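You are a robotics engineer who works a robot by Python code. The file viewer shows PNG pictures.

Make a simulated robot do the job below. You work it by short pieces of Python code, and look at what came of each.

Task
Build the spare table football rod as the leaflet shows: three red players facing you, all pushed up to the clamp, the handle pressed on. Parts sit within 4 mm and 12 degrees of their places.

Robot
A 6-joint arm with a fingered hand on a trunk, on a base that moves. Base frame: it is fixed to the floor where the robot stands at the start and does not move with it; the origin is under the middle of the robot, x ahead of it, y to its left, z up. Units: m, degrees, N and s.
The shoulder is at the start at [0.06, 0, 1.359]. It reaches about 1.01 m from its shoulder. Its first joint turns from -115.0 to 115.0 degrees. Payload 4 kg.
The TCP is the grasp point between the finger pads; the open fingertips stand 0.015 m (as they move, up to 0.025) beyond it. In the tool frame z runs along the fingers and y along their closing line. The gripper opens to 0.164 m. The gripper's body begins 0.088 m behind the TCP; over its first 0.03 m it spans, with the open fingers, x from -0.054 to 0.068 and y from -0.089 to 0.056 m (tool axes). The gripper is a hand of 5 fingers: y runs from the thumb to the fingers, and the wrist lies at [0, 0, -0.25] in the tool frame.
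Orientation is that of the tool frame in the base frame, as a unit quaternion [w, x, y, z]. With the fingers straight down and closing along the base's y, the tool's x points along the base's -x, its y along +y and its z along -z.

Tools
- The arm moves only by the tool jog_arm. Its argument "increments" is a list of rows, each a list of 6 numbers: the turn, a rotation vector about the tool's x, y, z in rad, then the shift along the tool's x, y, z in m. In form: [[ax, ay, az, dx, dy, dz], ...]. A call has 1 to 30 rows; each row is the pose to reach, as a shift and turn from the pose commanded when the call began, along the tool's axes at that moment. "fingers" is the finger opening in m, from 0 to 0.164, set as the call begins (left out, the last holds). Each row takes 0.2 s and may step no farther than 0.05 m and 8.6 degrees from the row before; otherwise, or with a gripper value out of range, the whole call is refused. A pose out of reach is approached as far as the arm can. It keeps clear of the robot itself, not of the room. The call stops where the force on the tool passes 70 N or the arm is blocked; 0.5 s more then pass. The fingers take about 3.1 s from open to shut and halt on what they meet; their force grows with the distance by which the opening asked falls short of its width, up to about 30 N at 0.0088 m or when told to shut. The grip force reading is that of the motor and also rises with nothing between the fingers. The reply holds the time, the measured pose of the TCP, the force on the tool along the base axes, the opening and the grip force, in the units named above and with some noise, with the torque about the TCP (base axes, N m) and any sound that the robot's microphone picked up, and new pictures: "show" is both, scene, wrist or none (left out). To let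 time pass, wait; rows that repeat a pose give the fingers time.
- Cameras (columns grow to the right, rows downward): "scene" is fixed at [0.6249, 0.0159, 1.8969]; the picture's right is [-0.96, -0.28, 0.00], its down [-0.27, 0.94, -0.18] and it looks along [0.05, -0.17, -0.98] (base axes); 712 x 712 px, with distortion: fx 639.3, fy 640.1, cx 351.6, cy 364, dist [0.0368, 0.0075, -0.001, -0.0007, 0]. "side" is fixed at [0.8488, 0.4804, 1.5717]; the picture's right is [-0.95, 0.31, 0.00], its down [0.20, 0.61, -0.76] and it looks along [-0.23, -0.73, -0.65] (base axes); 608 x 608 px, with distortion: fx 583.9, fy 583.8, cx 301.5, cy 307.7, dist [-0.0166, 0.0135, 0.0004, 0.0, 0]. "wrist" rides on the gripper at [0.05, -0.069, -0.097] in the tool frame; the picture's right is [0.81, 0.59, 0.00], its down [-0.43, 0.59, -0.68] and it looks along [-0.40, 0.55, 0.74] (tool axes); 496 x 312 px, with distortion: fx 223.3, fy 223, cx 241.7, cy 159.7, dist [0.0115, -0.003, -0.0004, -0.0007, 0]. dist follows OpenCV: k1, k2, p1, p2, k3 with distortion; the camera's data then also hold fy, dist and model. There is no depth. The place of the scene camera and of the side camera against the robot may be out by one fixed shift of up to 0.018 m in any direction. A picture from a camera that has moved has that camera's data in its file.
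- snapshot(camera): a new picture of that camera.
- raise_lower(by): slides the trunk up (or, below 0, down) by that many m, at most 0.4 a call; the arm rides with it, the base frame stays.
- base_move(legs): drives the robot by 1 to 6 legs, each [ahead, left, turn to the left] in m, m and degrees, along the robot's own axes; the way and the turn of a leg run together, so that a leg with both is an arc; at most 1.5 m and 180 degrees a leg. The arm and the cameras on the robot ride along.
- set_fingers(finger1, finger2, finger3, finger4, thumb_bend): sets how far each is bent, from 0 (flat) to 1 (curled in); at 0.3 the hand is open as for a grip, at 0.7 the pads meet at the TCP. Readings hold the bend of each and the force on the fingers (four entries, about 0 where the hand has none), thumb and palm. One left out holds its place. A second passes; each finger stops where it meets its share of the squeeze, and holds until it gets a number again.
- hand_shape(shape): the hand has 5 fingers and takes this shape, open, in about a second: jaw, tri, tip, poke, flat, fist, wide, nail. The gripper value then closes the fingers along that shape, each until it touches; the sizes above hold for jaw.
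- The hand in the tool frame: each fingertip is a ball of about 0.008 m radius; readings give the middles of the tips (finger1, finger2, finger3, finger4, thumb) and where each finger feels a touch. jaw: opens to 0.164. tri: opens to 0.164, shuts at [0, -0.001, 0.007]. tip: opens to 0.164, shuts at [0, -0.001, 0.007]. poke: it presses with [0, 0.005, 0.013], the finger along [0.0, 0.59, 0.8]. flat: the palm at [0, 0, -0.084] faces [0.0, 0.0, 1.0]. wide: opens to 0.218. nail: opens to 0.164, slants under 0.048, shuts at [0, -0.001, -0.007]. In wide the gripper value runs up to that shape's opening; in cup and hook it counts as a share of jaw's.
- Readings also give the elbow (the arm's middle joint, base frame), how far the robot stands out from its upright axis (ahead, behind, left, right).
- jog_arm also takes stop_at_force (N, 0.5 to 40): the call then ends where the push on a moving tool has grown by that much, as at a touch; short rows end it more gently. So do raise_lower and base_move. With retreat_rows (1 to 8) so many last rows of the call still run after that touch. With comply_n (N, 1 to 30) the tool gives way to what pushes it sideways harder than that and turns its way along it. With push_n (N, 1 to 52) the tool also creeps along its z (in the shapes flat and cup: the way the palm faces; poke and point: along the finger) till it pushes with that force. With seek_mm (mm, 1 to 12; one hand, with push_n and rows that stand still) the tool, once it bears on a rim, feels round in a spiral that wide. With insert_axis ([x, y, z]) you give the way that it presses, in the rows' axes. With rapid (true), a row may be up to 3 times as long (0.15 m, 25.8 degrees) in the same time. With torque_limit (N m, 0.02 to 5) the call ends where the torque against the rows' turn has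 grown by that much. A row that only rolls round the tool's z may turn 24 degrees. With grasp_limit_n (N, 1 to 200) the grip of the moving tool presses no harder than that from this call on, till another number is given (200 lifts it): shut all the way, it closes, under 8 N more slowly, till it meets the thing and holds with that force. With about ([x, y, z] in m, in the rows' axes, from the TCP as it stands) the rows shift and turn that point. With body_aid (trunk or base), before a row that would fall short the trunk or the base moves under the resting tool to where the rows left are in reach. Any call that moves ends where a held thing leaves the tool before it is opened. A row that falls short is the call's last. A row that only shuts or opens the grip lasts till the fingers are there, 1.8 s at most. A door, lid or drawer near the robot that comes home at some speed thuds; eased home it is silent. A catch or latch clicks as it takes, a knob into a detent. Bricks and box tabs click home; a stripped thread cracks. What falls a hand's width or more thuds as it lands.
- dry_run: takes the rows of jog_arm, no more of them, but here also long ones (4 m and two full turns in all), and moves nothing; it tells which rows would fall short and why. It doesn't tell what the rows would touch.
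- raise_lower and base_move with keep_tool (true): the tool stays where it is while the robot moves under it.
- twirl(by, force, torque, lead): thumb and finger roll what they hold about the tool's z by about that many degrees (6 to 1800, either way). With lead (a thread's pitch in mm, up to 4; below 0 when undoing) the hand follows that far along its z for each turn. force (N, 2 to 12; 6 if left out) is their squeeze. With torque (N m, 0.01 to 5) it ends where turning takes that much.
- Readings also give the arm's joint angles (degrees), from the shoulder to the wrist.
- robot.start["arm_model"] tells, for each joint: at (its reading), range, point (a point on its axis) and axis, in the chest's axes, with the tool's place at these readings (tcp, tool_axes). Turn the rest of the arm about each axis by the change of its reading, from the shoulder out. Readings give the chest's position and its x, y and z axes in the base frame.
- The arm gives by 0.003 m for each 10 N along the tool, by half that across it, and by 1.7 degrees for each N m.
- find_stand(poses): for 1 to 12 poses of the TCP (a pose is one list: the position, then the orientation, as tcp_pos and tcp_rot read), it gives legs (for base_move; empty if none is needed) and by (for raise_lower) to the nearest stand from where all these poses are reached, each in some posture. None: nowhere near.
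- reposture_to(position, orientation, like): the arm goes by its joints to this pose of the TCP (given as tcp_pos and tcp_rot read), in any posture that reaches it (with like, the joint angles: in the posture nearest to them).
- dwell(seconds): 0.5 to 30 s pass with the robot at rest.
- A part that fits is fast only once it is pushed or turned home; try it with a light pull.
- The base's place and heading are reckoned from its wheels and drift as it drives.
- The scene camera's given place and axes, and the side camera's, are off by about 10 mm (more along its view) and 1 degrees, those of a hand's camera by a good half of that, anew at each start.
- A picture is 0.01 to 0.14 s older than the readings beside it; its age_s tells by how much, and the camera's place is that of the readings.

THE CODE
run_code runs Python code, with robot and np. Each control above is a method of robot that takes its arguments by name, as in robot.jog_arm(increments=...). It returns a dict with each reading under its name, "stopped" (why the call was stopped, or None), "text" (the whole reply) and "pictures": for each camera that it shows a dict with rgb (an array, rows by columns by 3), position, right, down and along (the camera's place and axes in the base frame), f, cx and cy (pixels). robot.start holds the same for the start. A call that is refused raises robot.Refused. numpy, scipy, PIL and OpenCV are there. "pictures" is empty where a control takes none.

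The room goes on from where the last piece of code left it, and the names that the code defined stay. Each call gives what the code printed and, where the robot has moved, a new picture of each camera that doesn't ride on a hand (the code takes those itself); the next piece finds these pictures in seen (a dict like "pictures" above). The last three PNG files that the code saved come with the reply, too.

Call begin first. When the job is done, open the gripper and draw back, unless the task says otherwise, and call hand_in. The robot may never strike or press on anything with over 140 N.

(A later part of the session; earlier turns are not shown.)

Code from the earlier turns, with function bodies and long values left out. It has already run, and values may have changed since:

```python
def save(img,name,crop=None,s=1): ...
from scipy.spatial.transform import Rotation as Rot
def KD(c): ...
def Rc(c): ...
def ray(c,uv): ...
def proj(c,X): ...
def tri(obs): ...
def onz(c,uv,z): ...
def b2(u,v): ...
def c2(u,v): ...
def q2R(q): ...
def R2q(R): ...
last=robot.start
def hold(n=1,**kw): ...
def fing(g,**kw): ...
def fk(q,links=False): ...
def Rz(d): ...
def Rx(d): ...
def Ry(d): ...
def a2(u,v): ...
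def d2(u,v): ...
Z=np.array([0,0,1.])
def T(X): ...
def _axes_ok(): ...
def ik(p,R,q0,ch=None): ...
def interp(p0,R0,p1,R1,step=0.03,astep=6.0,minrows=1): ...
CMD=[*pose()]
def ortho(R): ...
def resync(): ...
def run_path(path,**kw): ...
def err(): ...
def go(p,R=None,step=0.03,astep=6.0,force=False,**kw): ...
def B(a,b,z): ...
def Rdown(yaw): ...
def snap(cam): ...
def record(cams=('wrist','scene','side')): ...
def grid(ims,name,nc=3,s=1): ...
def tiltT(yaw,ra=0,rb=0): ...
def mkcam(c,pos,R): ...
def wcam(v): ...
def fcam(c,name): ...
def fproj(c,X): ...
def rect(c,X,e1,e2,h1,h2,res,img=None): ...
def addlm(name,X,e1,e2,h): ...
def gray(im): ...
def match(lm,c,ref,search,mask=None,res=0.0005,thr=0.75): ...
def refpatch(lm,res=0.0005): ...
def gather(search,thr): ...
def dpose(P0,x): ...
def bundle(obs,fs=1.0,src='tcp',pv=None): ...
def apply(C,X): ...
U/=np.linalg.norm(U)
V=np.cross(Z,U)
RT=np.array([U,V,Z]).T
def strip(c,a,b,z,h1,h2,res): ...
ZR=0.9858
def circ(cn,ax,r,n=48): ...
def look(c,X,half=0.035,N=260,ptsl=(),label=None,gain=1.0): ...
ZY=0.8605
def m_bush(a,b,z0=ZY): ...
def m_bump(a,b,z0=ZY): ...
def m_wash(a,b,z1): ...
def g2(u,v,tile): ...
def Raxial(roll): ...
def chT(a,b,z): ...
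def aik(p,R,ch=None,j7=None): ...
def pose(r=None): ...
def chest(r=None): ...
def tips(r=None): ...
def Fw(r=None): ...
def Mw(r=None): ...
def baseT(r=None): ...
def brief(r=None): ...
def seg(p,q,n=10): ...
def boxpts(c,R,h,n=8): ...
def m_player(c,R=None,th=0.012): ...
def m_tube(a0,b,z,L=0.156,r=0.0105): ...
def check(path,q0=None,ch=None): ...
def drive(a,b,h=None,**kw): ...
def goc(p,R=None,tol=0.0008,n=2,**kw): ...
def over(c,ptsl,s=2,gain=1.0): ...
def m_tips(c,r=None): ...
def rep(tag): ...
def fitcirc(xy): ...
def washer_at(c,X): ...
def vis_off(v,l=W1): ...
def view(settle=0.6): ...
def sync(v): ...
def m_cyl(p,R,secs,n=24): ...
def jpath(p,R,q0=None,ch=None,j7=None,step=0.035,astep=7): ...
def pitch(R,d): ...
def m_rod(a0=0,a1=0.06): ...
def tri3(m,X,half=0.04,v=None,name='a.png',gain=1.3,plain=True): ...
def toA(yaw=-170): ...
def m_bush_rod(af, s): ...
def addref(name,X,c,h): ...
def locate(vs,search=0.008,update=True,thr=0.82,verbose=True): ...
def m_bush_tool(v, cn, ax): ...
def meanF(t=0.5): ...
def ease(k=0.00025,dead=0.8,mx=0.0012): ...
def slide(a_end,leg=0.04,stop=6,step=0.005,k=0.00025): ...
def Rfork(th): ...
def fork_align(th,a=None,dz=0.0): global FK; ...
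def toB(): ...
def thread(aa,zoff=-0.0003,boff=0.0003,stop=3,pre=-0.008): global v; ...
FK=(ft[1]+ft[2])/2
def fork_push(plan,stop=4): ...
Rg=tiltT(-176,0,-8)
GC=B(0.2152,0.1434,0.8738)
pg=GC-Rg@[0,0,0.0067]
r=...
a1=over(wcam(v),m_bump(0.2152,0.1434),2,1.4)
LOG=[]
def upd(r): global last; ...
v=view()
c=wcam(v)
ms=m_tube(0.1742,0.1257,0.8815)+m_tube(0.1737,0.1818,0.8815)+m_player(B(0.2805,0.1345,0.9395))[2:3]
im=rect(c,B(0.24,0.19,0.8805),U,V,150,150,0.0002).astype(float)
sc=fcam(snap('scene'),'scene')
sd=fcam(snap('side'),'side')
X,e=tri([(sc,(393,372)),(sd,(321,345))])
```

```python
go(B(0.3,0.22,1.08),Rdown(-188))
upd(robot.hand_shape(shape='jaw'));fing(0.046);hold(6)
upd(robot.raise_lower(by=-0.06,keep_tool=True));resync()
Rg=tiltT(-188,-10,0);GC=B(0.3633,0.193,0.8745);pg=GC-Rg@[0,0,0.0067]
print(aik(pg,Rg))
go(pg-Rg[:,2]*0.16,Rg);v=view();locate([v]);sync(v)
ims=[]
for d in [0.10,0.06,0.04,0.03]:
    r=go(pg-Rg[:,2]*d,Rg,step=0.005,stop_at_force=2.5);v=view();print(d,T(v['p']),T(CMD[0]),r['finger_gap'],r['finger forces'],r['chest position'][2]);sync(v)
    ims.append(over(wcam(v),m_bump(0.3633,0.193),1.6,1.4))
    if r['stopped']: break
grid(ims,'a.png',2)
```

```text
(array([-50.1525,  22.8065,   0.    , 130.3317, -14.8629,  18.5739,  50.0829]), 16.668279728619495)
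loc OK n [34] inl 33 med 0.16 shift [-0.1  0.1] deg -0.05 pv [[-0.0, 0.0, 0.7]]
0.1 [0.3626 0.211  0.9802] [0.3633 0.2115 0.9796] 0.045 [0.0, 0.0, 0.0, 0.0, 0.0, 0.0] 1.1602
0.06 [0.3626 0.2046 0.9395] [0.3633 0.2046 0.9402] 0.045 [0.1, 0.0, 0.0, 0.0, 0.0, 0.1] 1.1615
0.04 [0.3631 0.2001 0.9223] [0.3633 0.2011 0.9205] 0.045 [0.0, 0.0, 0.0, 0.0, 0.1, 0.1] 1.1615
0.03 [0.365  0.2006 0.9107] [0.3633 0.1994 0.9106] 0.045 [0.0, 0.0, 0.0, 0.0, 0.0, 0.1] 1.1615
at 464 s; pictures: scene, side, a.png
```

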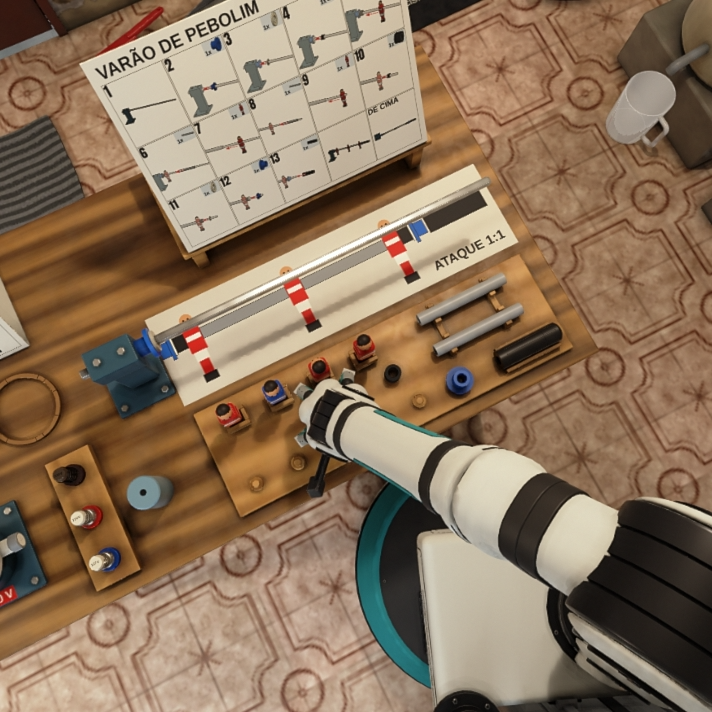

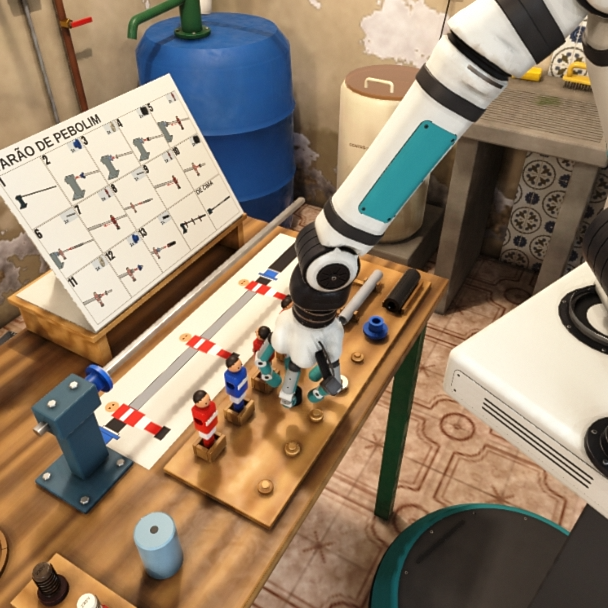

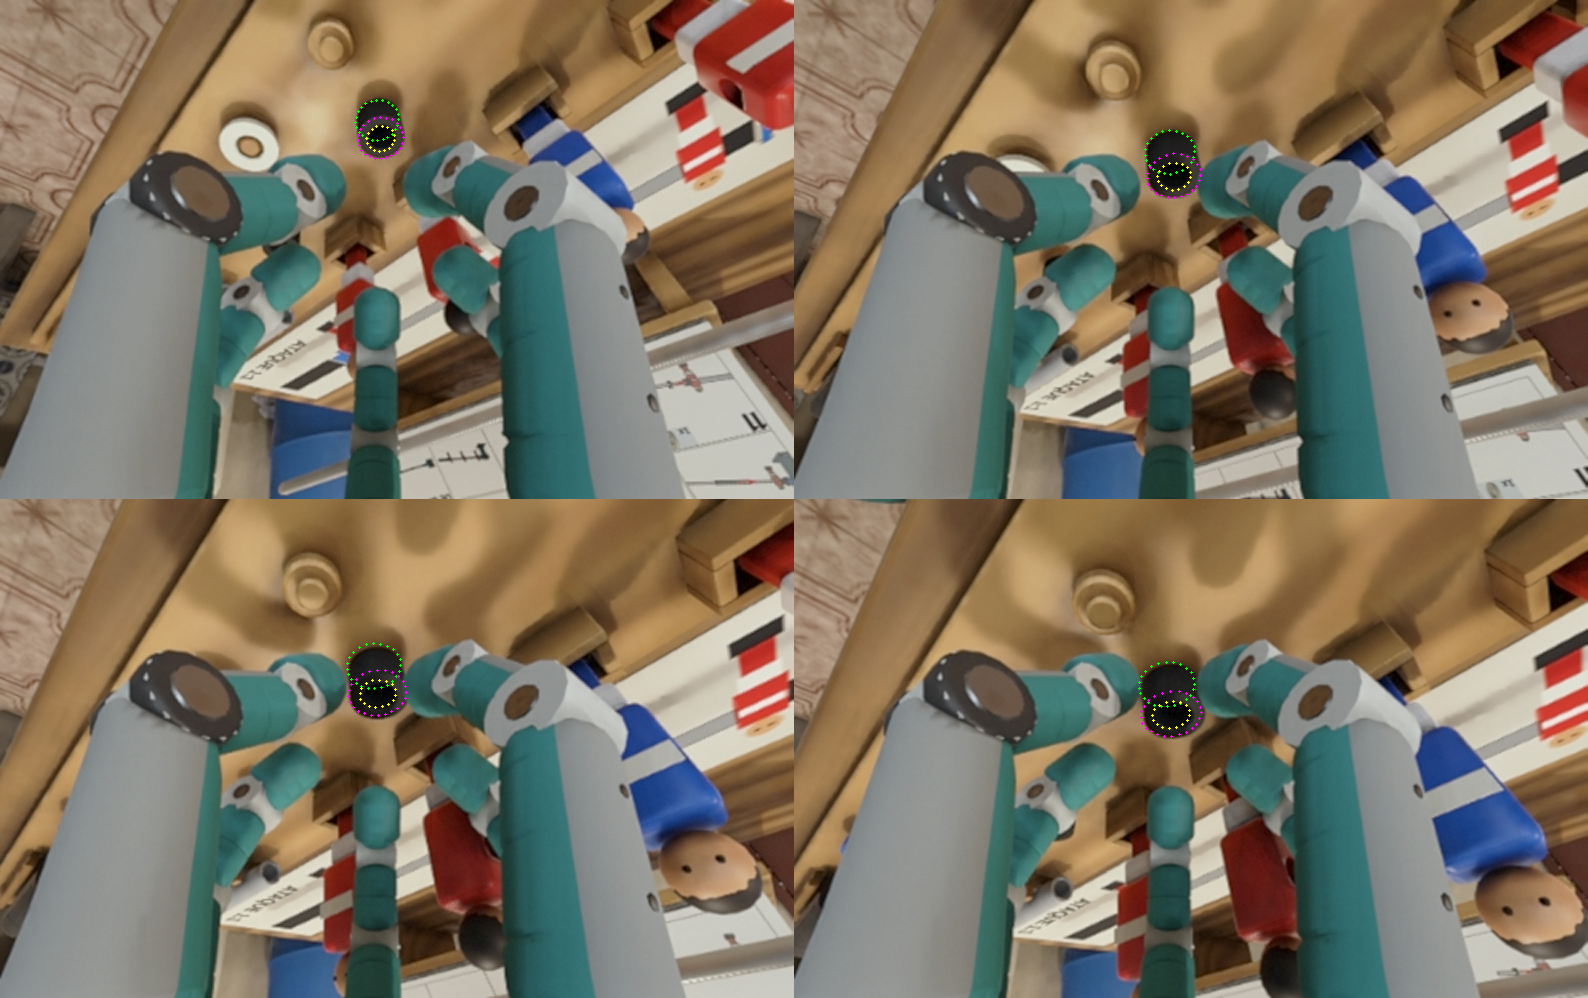

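```python
ims=[]
def dark_frac(c,a,b):
    im=rect(c,B(a,b,0.8805),U,V,16,16,0.0005).astype(float);return (im.sum(2)<170).mean()
for d in [0.023,0.017,0.011,0.005,0.0]:
    r=go(pg-Rg[:,2]*d,Rg,step=0.002,stop_at_force=2.5);v=view();df=dark_frac(wcam(v),0.3633,0.193);print(d,T(v['p']),T(CMD[0]),r['finger_gap'],r['finger forces'],df)
    CMD[0]=0.5*CMD[0]+0.5*v['p']
    ims.append(over(wcam(v),m_bump(0.3633,0.193),2,1.4)[100:500,250:750])
    if r['stopped'] or df<0.7: break
grid(ims,'a.png',3);print(np.array([T(v['p']+v['R']@t) for t in last['fingertips']]))
```

```text
0.023 [0.3628 0.1974 0.9032] [0.3633 0.1982 0.9037] 0.045 [0.0, 0.0, 0.1, 0.0, 0.0, 0.1] 1.0
0.017 [0.3616 0.1968 0.8967] [0.3633 0.1971 0.8978] 0.045 [0.1, 0.0, 0.1, 0.0, 0.0, 0.0] 1.0
0.011 [0.364  0.1964 0.8925] [0.3633 0.1961 0.8919] 0.045 [0.0, 0.1, 0.0, 0.0, 0.1, 0.0] 1.0
0.005 [0.3623 0.1953 0.8859] [0.3633 0.195  0.886 ] 0.045 [0.0, 0.0, 0.0, 0.0, 0.0, 0.0] 1.0
0.0 [0.3627 0.1948 0.8824] [0.3633 0.1942 0.8811] 0.0449 [0.0, 0.1, 0.0, 0.1, 1.3, 0.0] 1.0
[[0.3933 0.1996 0.8741]
 [0.3773 0.1667 0.8816]
 [0.3413 0.1721 0.8799]
 [0.3348 0.2068 0.8731]
 [0.3668 0.2237 0.8708]]
at 472 s; pictures: scene, side, a.png
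```

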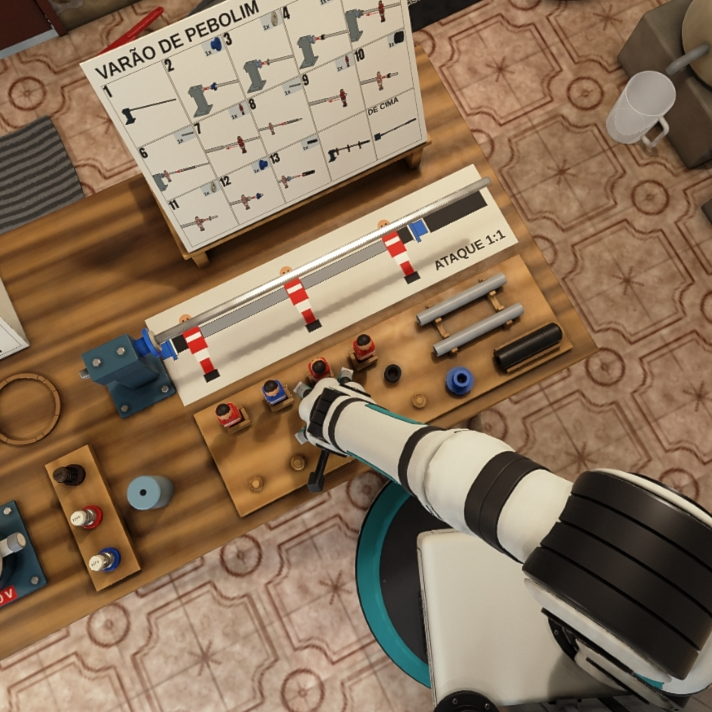

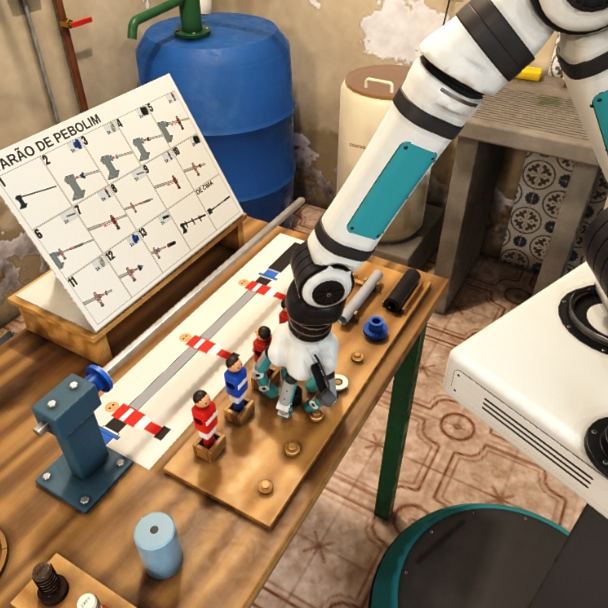

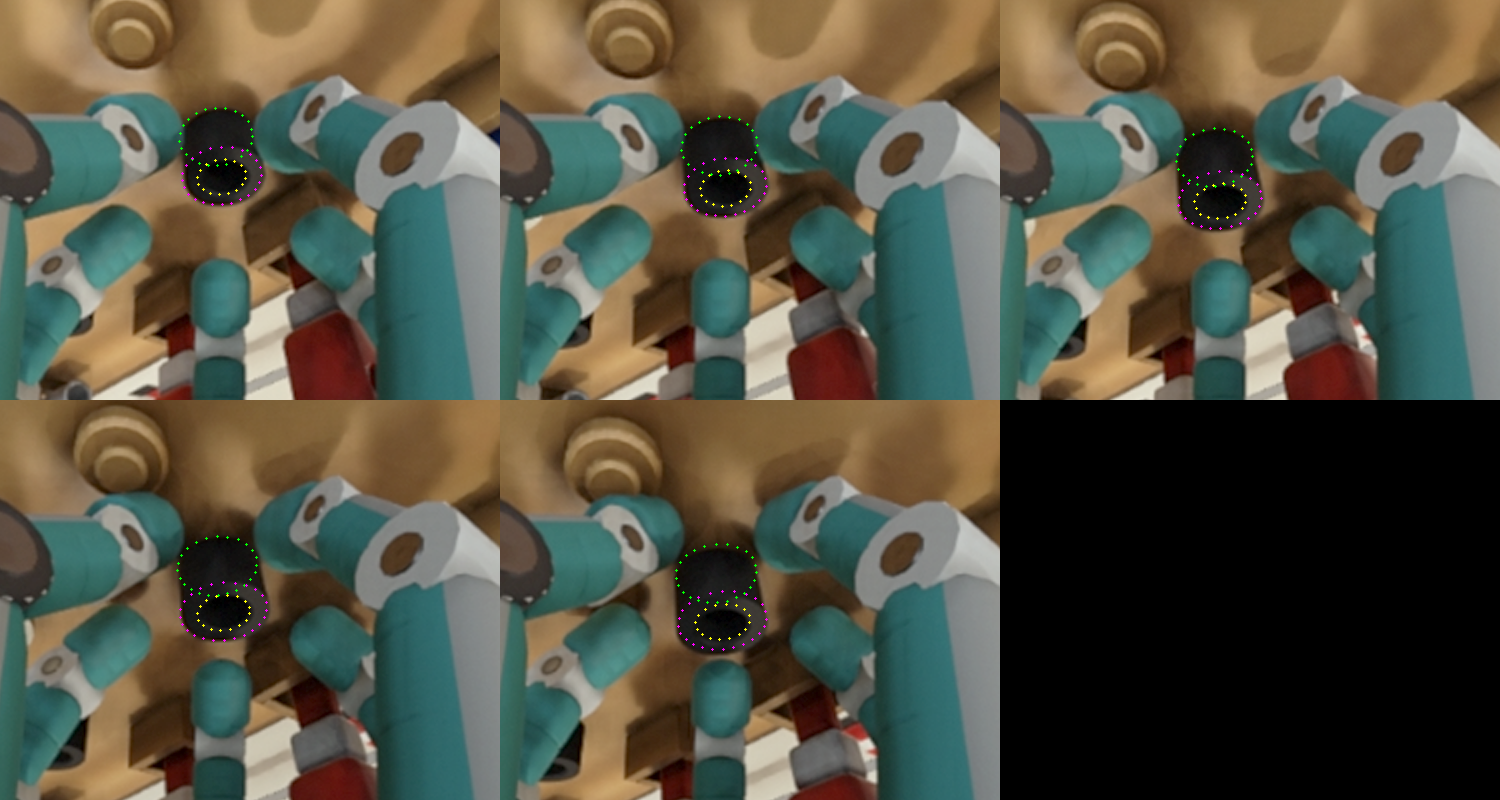

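```python
fing(0.035);hold(4);go(CMD[0]-0.0012*Z);brief()
v=view();a1=over(wcam(v),m_bump(0.3633,0.193),2,1.4)[100:500,250:750]
hold(8,fingers=0.0,grasp_limit_n=7);hold(4);brief();print(np.array(last['fingertips']),last.get('touch'))
v=view();vg=v;a2_=over(wcam(v),m_bump(0.3633,0.193),2,1.4)[100:500,250:750]
AX=v['R'].T@-Z;OFF=v['R'].T@(B(0.3633,0.193,ZY)-v['p']);print(AX,OFF)
def m_held(v,off,ax,secs): 
    p=v['p']+v['R']@off;d=v['R']@ax;return [circ(p+d*s,d,r,24) for s,r in secs]
BUMP=[(0,.013),(-0.02,.013),(-0.02,.0078),(0,.0078)]
if last['finger_gap']>0.01:
    go(CMD[0]-Rg[:,2]*0.03,step=0.005);brief();go(CMD[0]-Rg[:,2]*0.1,step=0.02)
v=view();a3=over(wcam(v),m_held(v,OFF,AX,BUMP[:3]),2,1.6)[100:500,250:750]
grid([a1,a2_,a3],'a.png',3);brief()
```

```text
t 475.1 T [0.3638 0.1936 0.88  ] F [0.5 0.1 1.9] M [ 0.03  0.   -0.01] gap 0.0356 grip 0.1 ff [0.1, 0.1, 0.0, 0.1, 0.9, 0.1] stop None
t 478.9 T [0.3637 0.1936 0.8798] F [ 0.3 -0.4 -0.6] M [0.   0.04 0.  ] gap 0.0215 grip 6.7 ff [6.4, 5.6, 5.9, 5.4, 6.6, 0.0] stop None
[[ 0.017  -0.0045  0.0057]
 [ 0.0117  0.0151  0.006 ]
 [-0.0109  0.0162  0.0055]
 [-0.018  -0.0061  0.0056]
 [-0.0004 -0.0178  0.0071]] [[0.012, -0.0029, 0.0068], [0.0068, 0.011, 0.0061], [-0.0086, 0.0107, 0.0058], [-0.0116, -0.0054, 0.0061], [0.001, -0.0131, 0.0063]]
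[-0.0234 -0.1699  0.9852] [-0.0003 -0.0021  0.0194]
t 481.1 T [0.3634 0.1994 0.9086] F [-1.4 -0.5  0.1] M [ 0.01 -0.01  0.02] gap 0.0215 grip 6.8 ff [6.3, 5.6, 5.9, 5.2, 6.5, 0.0] stop None
t 483.4 T [0.3642 0.2175 1.0089] F [ 0.3 -0.3  0.3] M [-0.    0.04 -0.01] gap 0.0221 grip 7.2 ff [6.3, 5.7, 5.8, 5.0, 6.8, 0.1] stop None
at 483 s; pictures: scene, side, a.png
```

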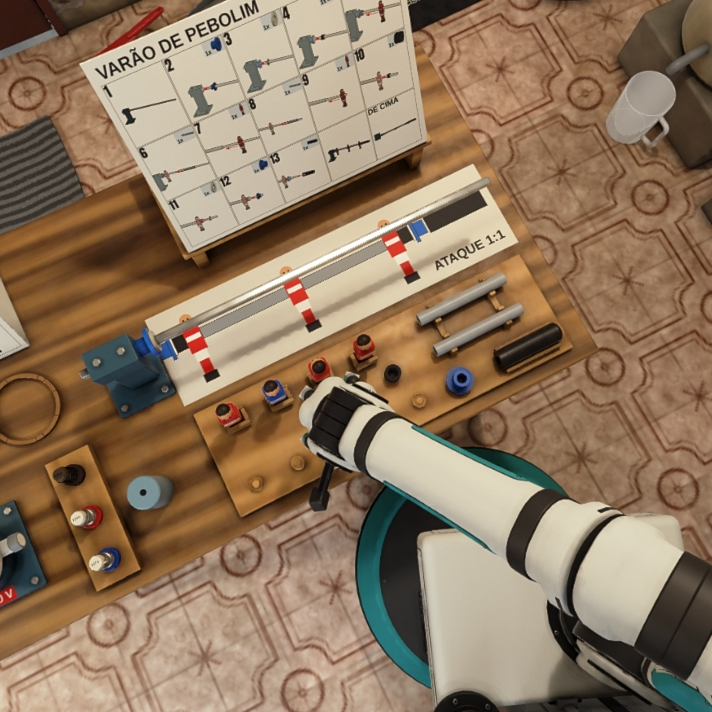

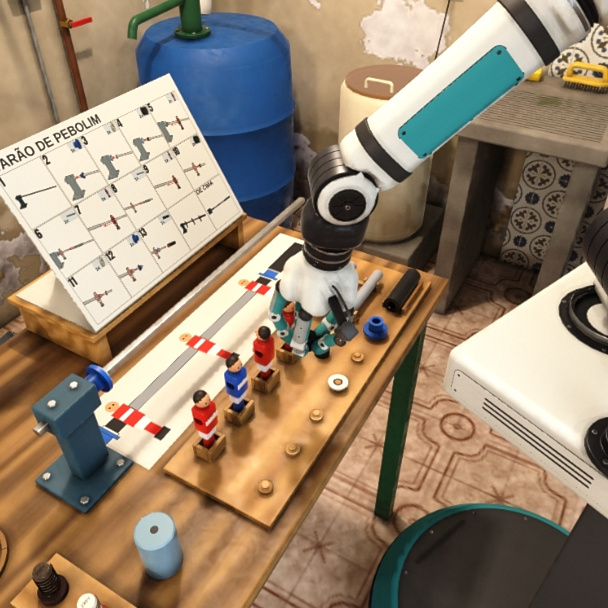

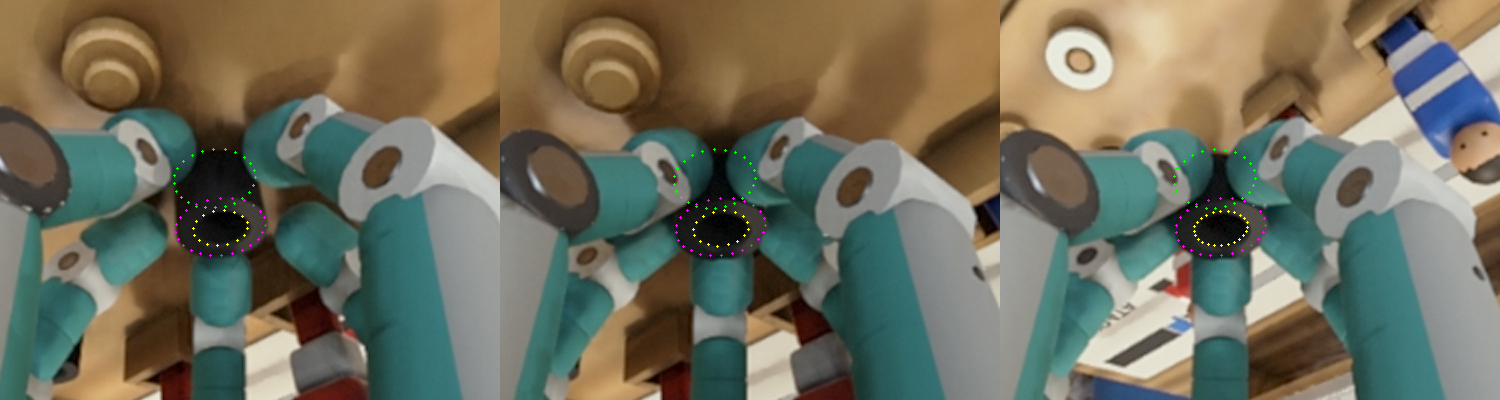

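```python
def trunk(z):
    dz=z-chest()[0][2]
    if abs(dz)>0.006: upd(robot.raise_lower(by=float(dz),keep_tool=True));resync()
def toB():
    go(B(0.36,0.2,1.12),Rdown(-170));v=view();locate([v]);sync(v)
    drive(-0.50,0.62,-110);trunk(1.14)
    path,qb=jpath(B(-0.09,0.0,1.08),pitch(Raxial(0),12));run_path(path)
    v=view();x=locate([v],0.03);assert x is not None
    v=view(0);locate([v],0.006);sync(v);print(baseT());brief();return v
def toA(yaw=-170):
    go(B(-0.09,0.0,1.08),pitch(Raxial(0),12))
    path,qb=jpath(B(-0.37,0.18,1.12),Rdown(yaw));run_path(path)
    trunk(1.22);drive(0.22,0.64,-110)
    v=view();x=locate([v],0.03);assert x is not None
    v=view(0);locate([v],0.006);sync(v);print(baseT());return v
def align(ax,to):
    ax=np.array(ax,float)/np.linalg.norm(ax);c=np.cross(ax,to);s=np.linalg.norm(c)
    return np.eye(3) if s<1e-9 else Rot.from_rotvec(c/s*np.arctan2(s,ax@to)).as_matrix()
go(B(0.364,0.22,1.07));trunk(1.2)
v=toB()
Rt=Raxial(0)@align(AX,[0,0,1]);print(RT.T@Rt@AX,aik(B(-0.025,0,ZR)-Rt@OFF,Rt))
go(B(-0.03,0,ZR+0.03)-Rt@OFF,Rt);go(B(-0.025,0,ZR)-Rt@OFF,Rt,step=0.012);brief()
v=view();print('read',T(v['p']+v['R']@OFF));locate([v],update=False);pf=v['p']+v['R']@OFF;print('vis',T(pf))
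cs=tri3(m_held(v,OFF,AX,BUMP)+m_rod(),B(-0.02,0,ZR),v=v,gain=1.8)
```

```text
loc OK n [26] inl 25 med 0.1 shift [-1.1  0.7] deg 0.09 pv [[-0.0, 0.0, 0.5]]
base [  -0.498    0.628 -111.268] stopped None stands [0.412, 0.31, 0.374, 0.316]
loc OK n [17] inl 17 med 0.09 shift [1.8 4.6] deg 0.29 pv [[0.0, 0.0, 1.5]]
loc OK n [40] inl 39 med 0.13 shift [-0.1  0.1] deg -0.0 pv [[-0.0, 0.0, 1.5]]
[  -0.4995    0.6306 -110.98  ]
t 497.4 T [-0.0856  0.0022  1.0767] F [-0.7  0.2 -0.7] M [-0.02  0.02  0.02] gap 0.0223 grip 7.4 ff [6.3, 6.8, 6.5, 6.2, 7.6, 0.1] stop None
[ 1. -0. -0.] (array([-44.0876,  54.6413,   0.    ,  88.1032, 110.4244,  66.6554,  -1.6912]), 14.344558785235463)
t 500.1 T [-0.0467  0.0042  0.9868] F [ 0.1 -0.3  0. ] M [-0.02  0.02 -0.03] gap 0.0222 grip 7.6 ff [6.1, 6.3, 6.5, 5.6, 7.0, 0.0] stop None
read [-0.027   0.0036  0.9869]
loc OK n [15] inl 15 med 0.14 shift [ 0.7 -1.3] deg -0.05 pv [[0.1, -0.1, 1.7]]
vis [-0.0263  0.0021  0.9886]
at 501 s; pictures: scene, side, a.png
```

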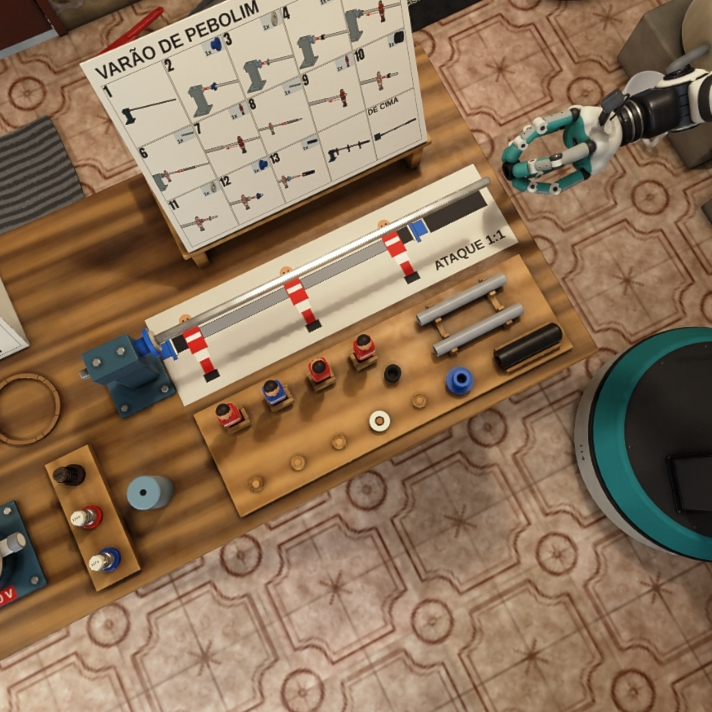

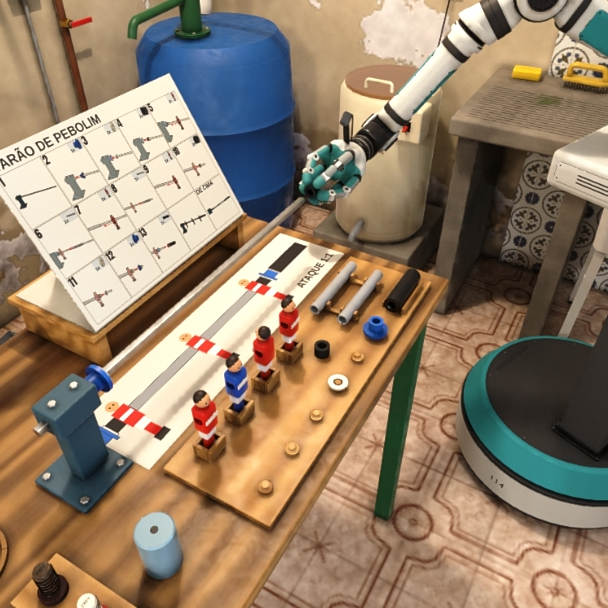

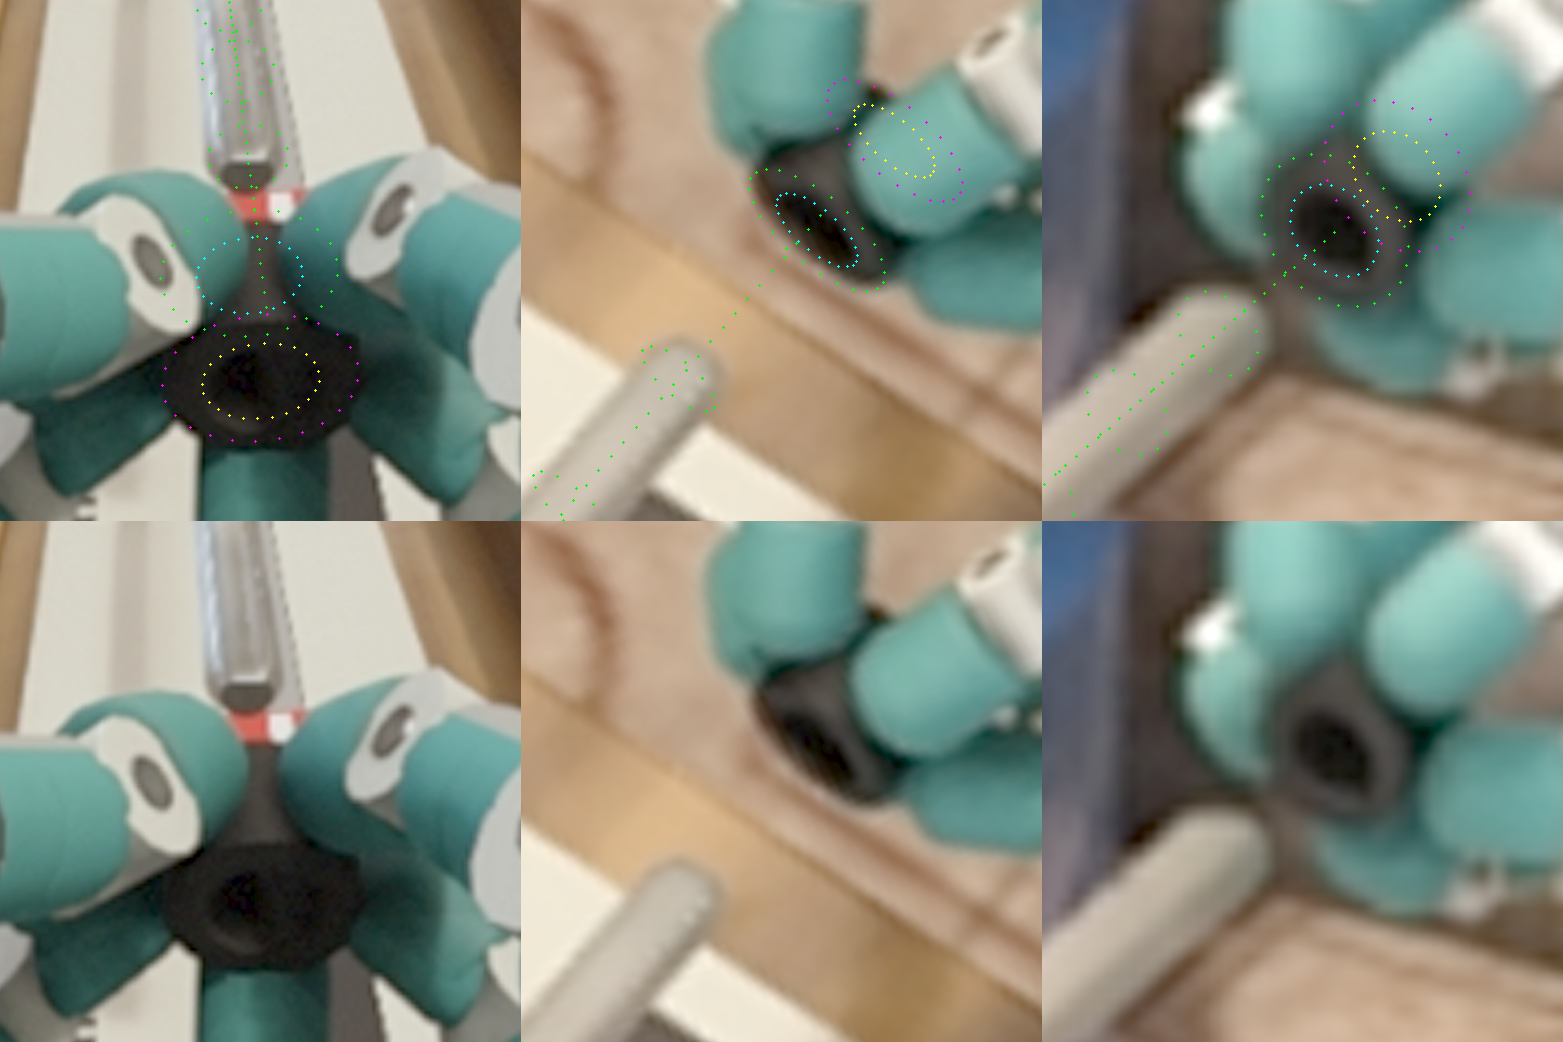

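```python
ok=thread([0.004,0.014,0.03,0.05,0.075])
if ok:
    fing(0.0445);hold(3);brief()
    go(CMD[0]-0.03*U,step=0.006);v=view();a1=v['wrist']['rgb'];go(CMD[0]-0.075*U,step=0.015);v=view()
    grid([a1,v['wrist']['rgb']],'a.png',2,1.6)
```

```text
pre [-0.0066  0.0014  0.9846]
t 504.2 T [-0.0179 -0.0008  0.9872] F [ 0.6  0.  -1. ] M [-0.05  0.   -0.01] gap 0.0218 grip 7.0 ff [6.2, 6.5, 6.4, 5.6, 7.1, 0.0] stop None
STOPPED stopped in row 4: the force on the tool changed by as much as was asked; the commanded pose now lies on the row's line, as far along as the tool got
t 505.4 T [-0.014   0.0024  0.9876] F [-0.6  1.8  0.9] M [-0.01 -0.    0.  ] gap 0.0215 grip 7.4 ff [6.5, 5.7, 6.2, 6.2, 7.9, 0.0] stop stopped in row 4: the force on the tool changed by as much as was asked; the commanded pose now lies on the row's line, as far along as the tool got
at 505 s; pictures: scene, side
```

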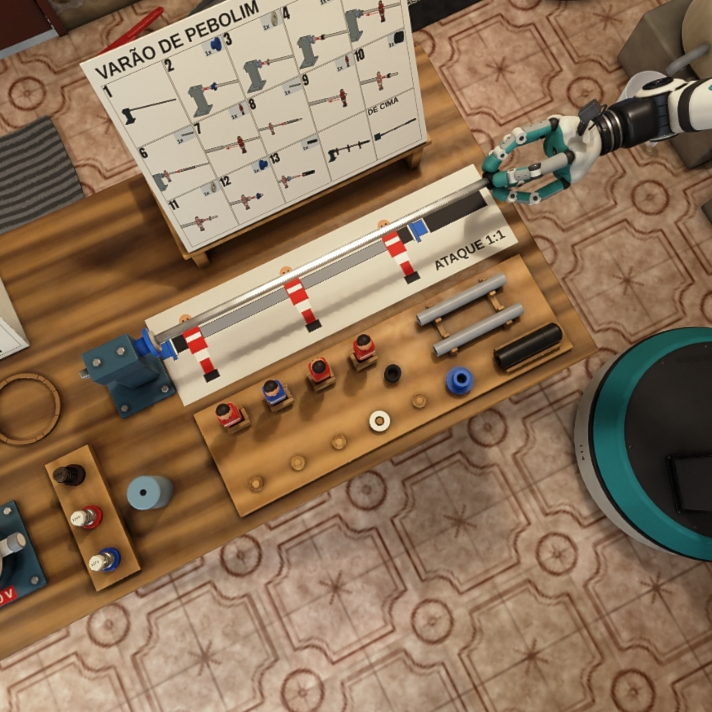

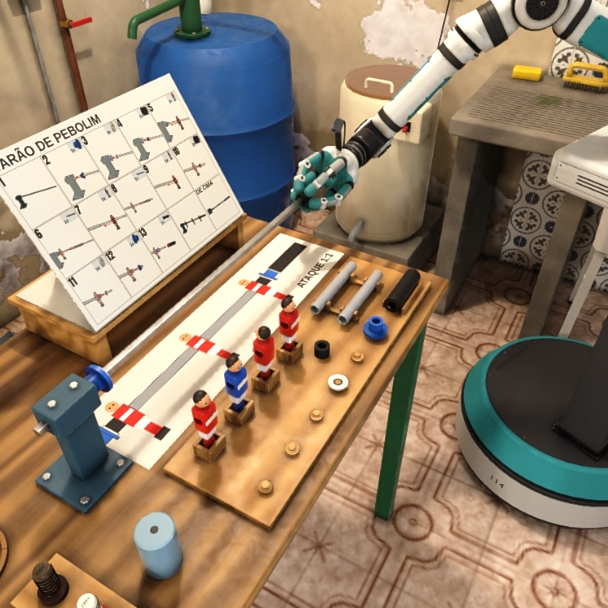

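```python
def feed(total,da=0.004,stop=5,k=0.0003,maxF=8,step=0.002):
    done=0;nst=0
    while done<total-1e-4:
        d,f=ease(k)
        if -f[0]>maxF: print('too much',f);return False
        s=min(da,total-done);p0=pose()[0]
        r=go(CMD[0]+d+s*U,step=step,stop_at_force=stop)
        done+=(pose()[0]-p0)@U if r['stopped'] else s
        print('F0',f.round(1),'F',Fw().round(1),'M',Mw().round(2),'at',T(pose()[0]+pose()[1]@OFF))
        if r['stopped']:
            nst+=1
            if nst>=3: return False
    return True
ok=feed(0.02)
if ok: ok=feed(0.048,0.016,step=0.004)
v=view();locate([v],update=False);print(T(v['p']+v['R']@OFF));save(v['wrist']['rgb'],'a.png',None,2)
```

```text
F0 [-0.4  1.6  1.6] F [-1.5  0.7  0.6] M [ 0.01 -0.01  0.04] at [0.0086 0.0011 0.9856]
F0 [-0.7  1.1  0.1] F [-0.5  1.3  1.1] M [ 0.01 -0.03  0.06] at [0.0128 0.0017 0.9863]
F0 [-1.2  2.   1.6] F [-1.7  1.3  0.6] M [0.01 0.02 0.05] at [0.0159 0.0009 0.986 ]
F0 [-0.8  1.4  1. ] F [-0.2 -0.4  0.1] M [ 0.01  0.   -0.02] at [0.0218 0.0016 0.9867]
F0 [ 0.1 -0.1  0.4] F [-0.5 -1.4 -1.4] M [-0.02  0.03 -0.01] at [0.0258 0.0014 0.986 ]
F0 [-1.4 -0.8 -1.2] F [-1.5  1.5 -1.5] M [-0.01 -0.    0.02] at [0.0403 0.     0.9859]
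F0 [-0.6  1.  -1.9] F [-0.8 -0.5 -0.3] M [-0.01 -0.02  0.  ] at [0.0571 0.0023 0.9858]
F0 [-0.5 -0.7  0.6] F [-1.  -0.4  0.6] M [ 0.02  0.01 -0.01] at [0.0722 0.0017 0.9855]
loc OK n [31] inl 29 med 0.1 shift [ 0.3 -0.8] deg -0.02 pv [[0.0, -0.1, 0.7]]
[0.0728 0.0012 0.986 ]
at 519 s; pictures: scene, side, a.png
```

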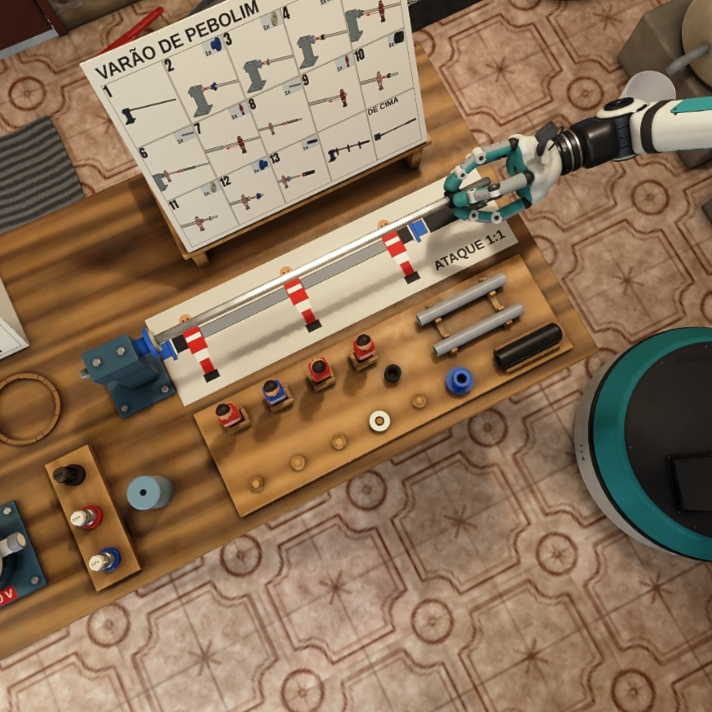

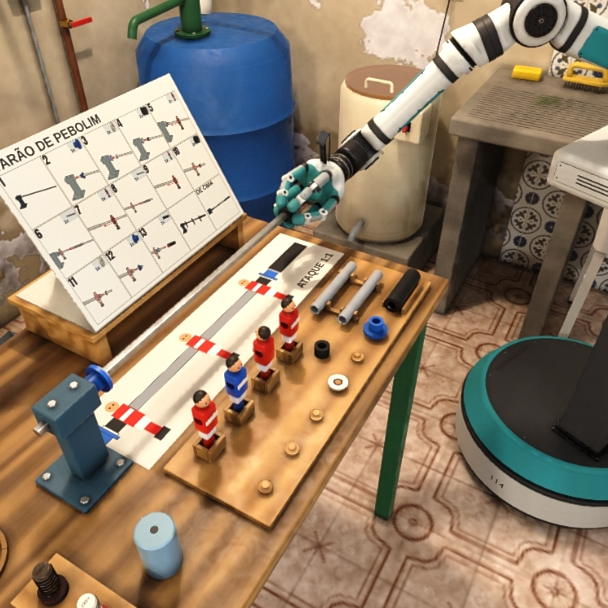

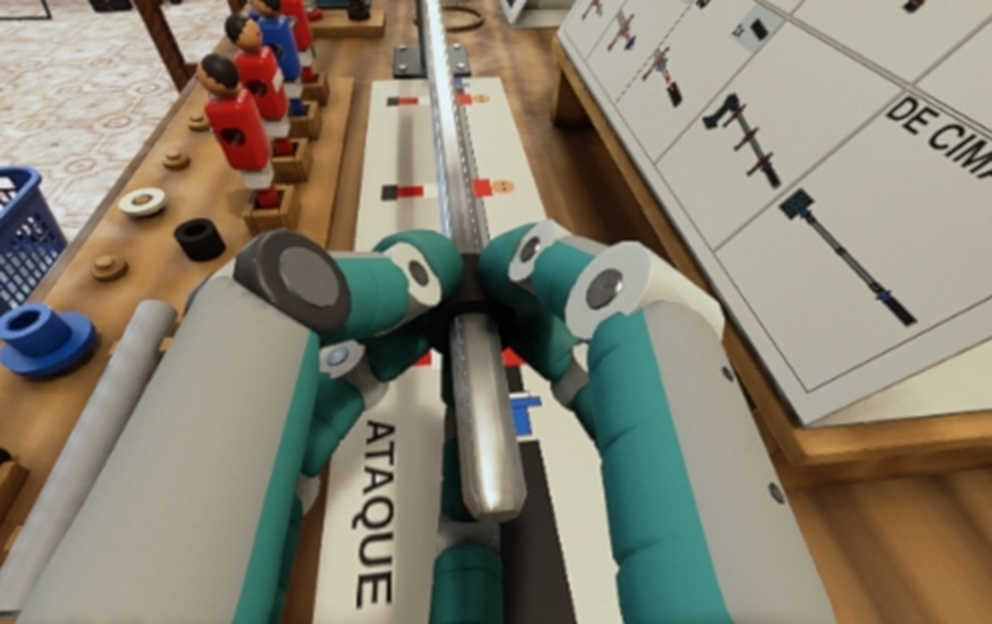

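```python
sync(v);fing(0.0445);hold(3);brief()
go(CMD[0]-0.03*U,step=0.006);go(CMD[0]-0.075*U,step=0.015)
v=toA()
def fork_align(th,a=None,dz=0.0):
    global FK
    v=view();locate([v],update=False,verbose=False);sync(v)
    ft=np.array(last['fingertips']);FK=(ft[1]+ft[2])/2
    cur=T(v['p']+v['R']@FK);a=cur[0] if a is None else a
    return cur,B(a,0.0005,ZR-0.0005+dz)-Rfork(th)@FK
def fork_set(a,th):
    global FK
    ft=np.array(last['fingertips']);FK=(ft[1]+ft[2])/2;print(ft[1:3])
    go(B(a+0.025,0.0,1.08),Rdown(-270));go(B(a,0,ZR+0.04)-Rfork(th)@FK,Rfork(th))
    cur,p=fork_align(th,a,0.016);go(p,Rfork(th),step=0.008)
    cur,p=fork_align(th,a);r=go(p,Rfork(th),step=0.004,stop_at_force=4);brief();return not r['stopped']
go(B(0.15,0.05,1.10),Rdown(-190));v=view();locate([v]);sync(v)
if fork_set(0.03,30):
    ims=fork_push([(0.065,30,0.004),(0.12,35,0.005),(0.2,43,0.005),(0.28,50,0.005),(0.36,50,0.005),(0.44,50,0.005),(0.50,50,0.005),(0.53,50,0.002)],stop=5)
    grid(ims,'a.png',4,2)
    v=view();cs=tri3(m_bush_rod(0.552,1)+[circ(B(0.528,0,ZR),U,.013,20)],B(0.545,0,ZR),half=0.05,v=v,name='b.png',gain=1.8)
```

```text
t 521.2 T [0.0543 0.0025 0.9857] F [0.4 0.  0.3] M [ 0.   -0.03  0.  ] gap 0.0435 grip 0.0 ff [0.0, 0.0, 0.1, 0.1, 0.0, 0.0] stop None
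base [   0.212    0.633 -111.88 ] stopped None stands [0.439, 0.336, 0.353, 0.314]
loc OK n [13] inl 12 med 0.08 shift [ 6.1 -0. ] deg 0.26 pv [[0.0, -0.0, 0.9]]
loc OK n [31] inl 29 med 0.1 shift [0.  0.1] deg 0.0 pv [[0.0, 0.0, 0.8]]
[   0.2163    0.6326 -111.6173]
loc OK n [28] inl 26 med 0.12 shift [-0.2 -0.4] deg -0.02 pv [[-0.0, -0.0, -0.4]]
[[ 0.0177  0.0247  0.0071]
 [-0.0179  0.0239  0.0073]]
t 549.1 T [ 0.0455 -0.0003  1.0037] F [-0.2 -0.6  0.2] M [ 0.01 -0.02 -0.01] gap 0.0436 grip 0.0 ff [0.0, 0.0, 0.0, 0.0, 0.0, 0.0] stop None
[0.0305 0.0006 0.9848] 0.065 F [-0.5  0.2  0.1] [0.1, 0.0, 0.1, 0.0, 0.0, 0.0]
[ 0.0655 -0.0012  0.984 ] 0.12 F [ 0.   0.6 -1.1] [0.0, 0.0, 0.1, 0.0, 0.0, 0.0]
too few landmarks [1]
[0.1184 0.0003 0.9871] 0.2 F [-0.2 -0.4  0.1] [0.0, 0.1, 0.1, 0.0, 0.1, 0.0]
[0.2017 0.0015 0.9853] 0.28 F [-0.7  0.2 -0.7] [0.1, 0.1, 0.1, 0.0, 0.1, 0.0]
[0.2788 0.0002 0.9847] 0.36 F [-0.5 -0.5  0.1] [0.0, 0.2, 0.0, 0.0, 0.0, 0.0]
[0.3605 0.0007 0.9845] 0.44 F [-0.8 -0.4  0. ] [0.0, 0.3, 0.1, 0.0, 0.0, 0.0]
too few landmarks [1]
[0.4375 0.0001 0.9843] 0.5 F [-0.1 -0.3  0.3] [0.0, 0.3, 0.0, 0.0, 0.1, 0.0]
too few landmarks [1]
STOPPED stopped in row 14: the force on the tool changed by as much as was asked; the commanded pose now lies on the row's line, as far along as the tool got
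[0.5021 0.0016 0.9858] 0.53 F [-4.4  1.   0.1] [0.0, 0.8, 3.5, 0.1, 0.0, 0.0]
too few landmarks [1]
end [0.5244 0.0003 0.9857] [-3.7687  1.3247  0.33  ] [0.0, 1.2, 4.2, 0.0, 0.1, 0.1]
at 583 s; pictures: scene, side, a.png, b.png
```

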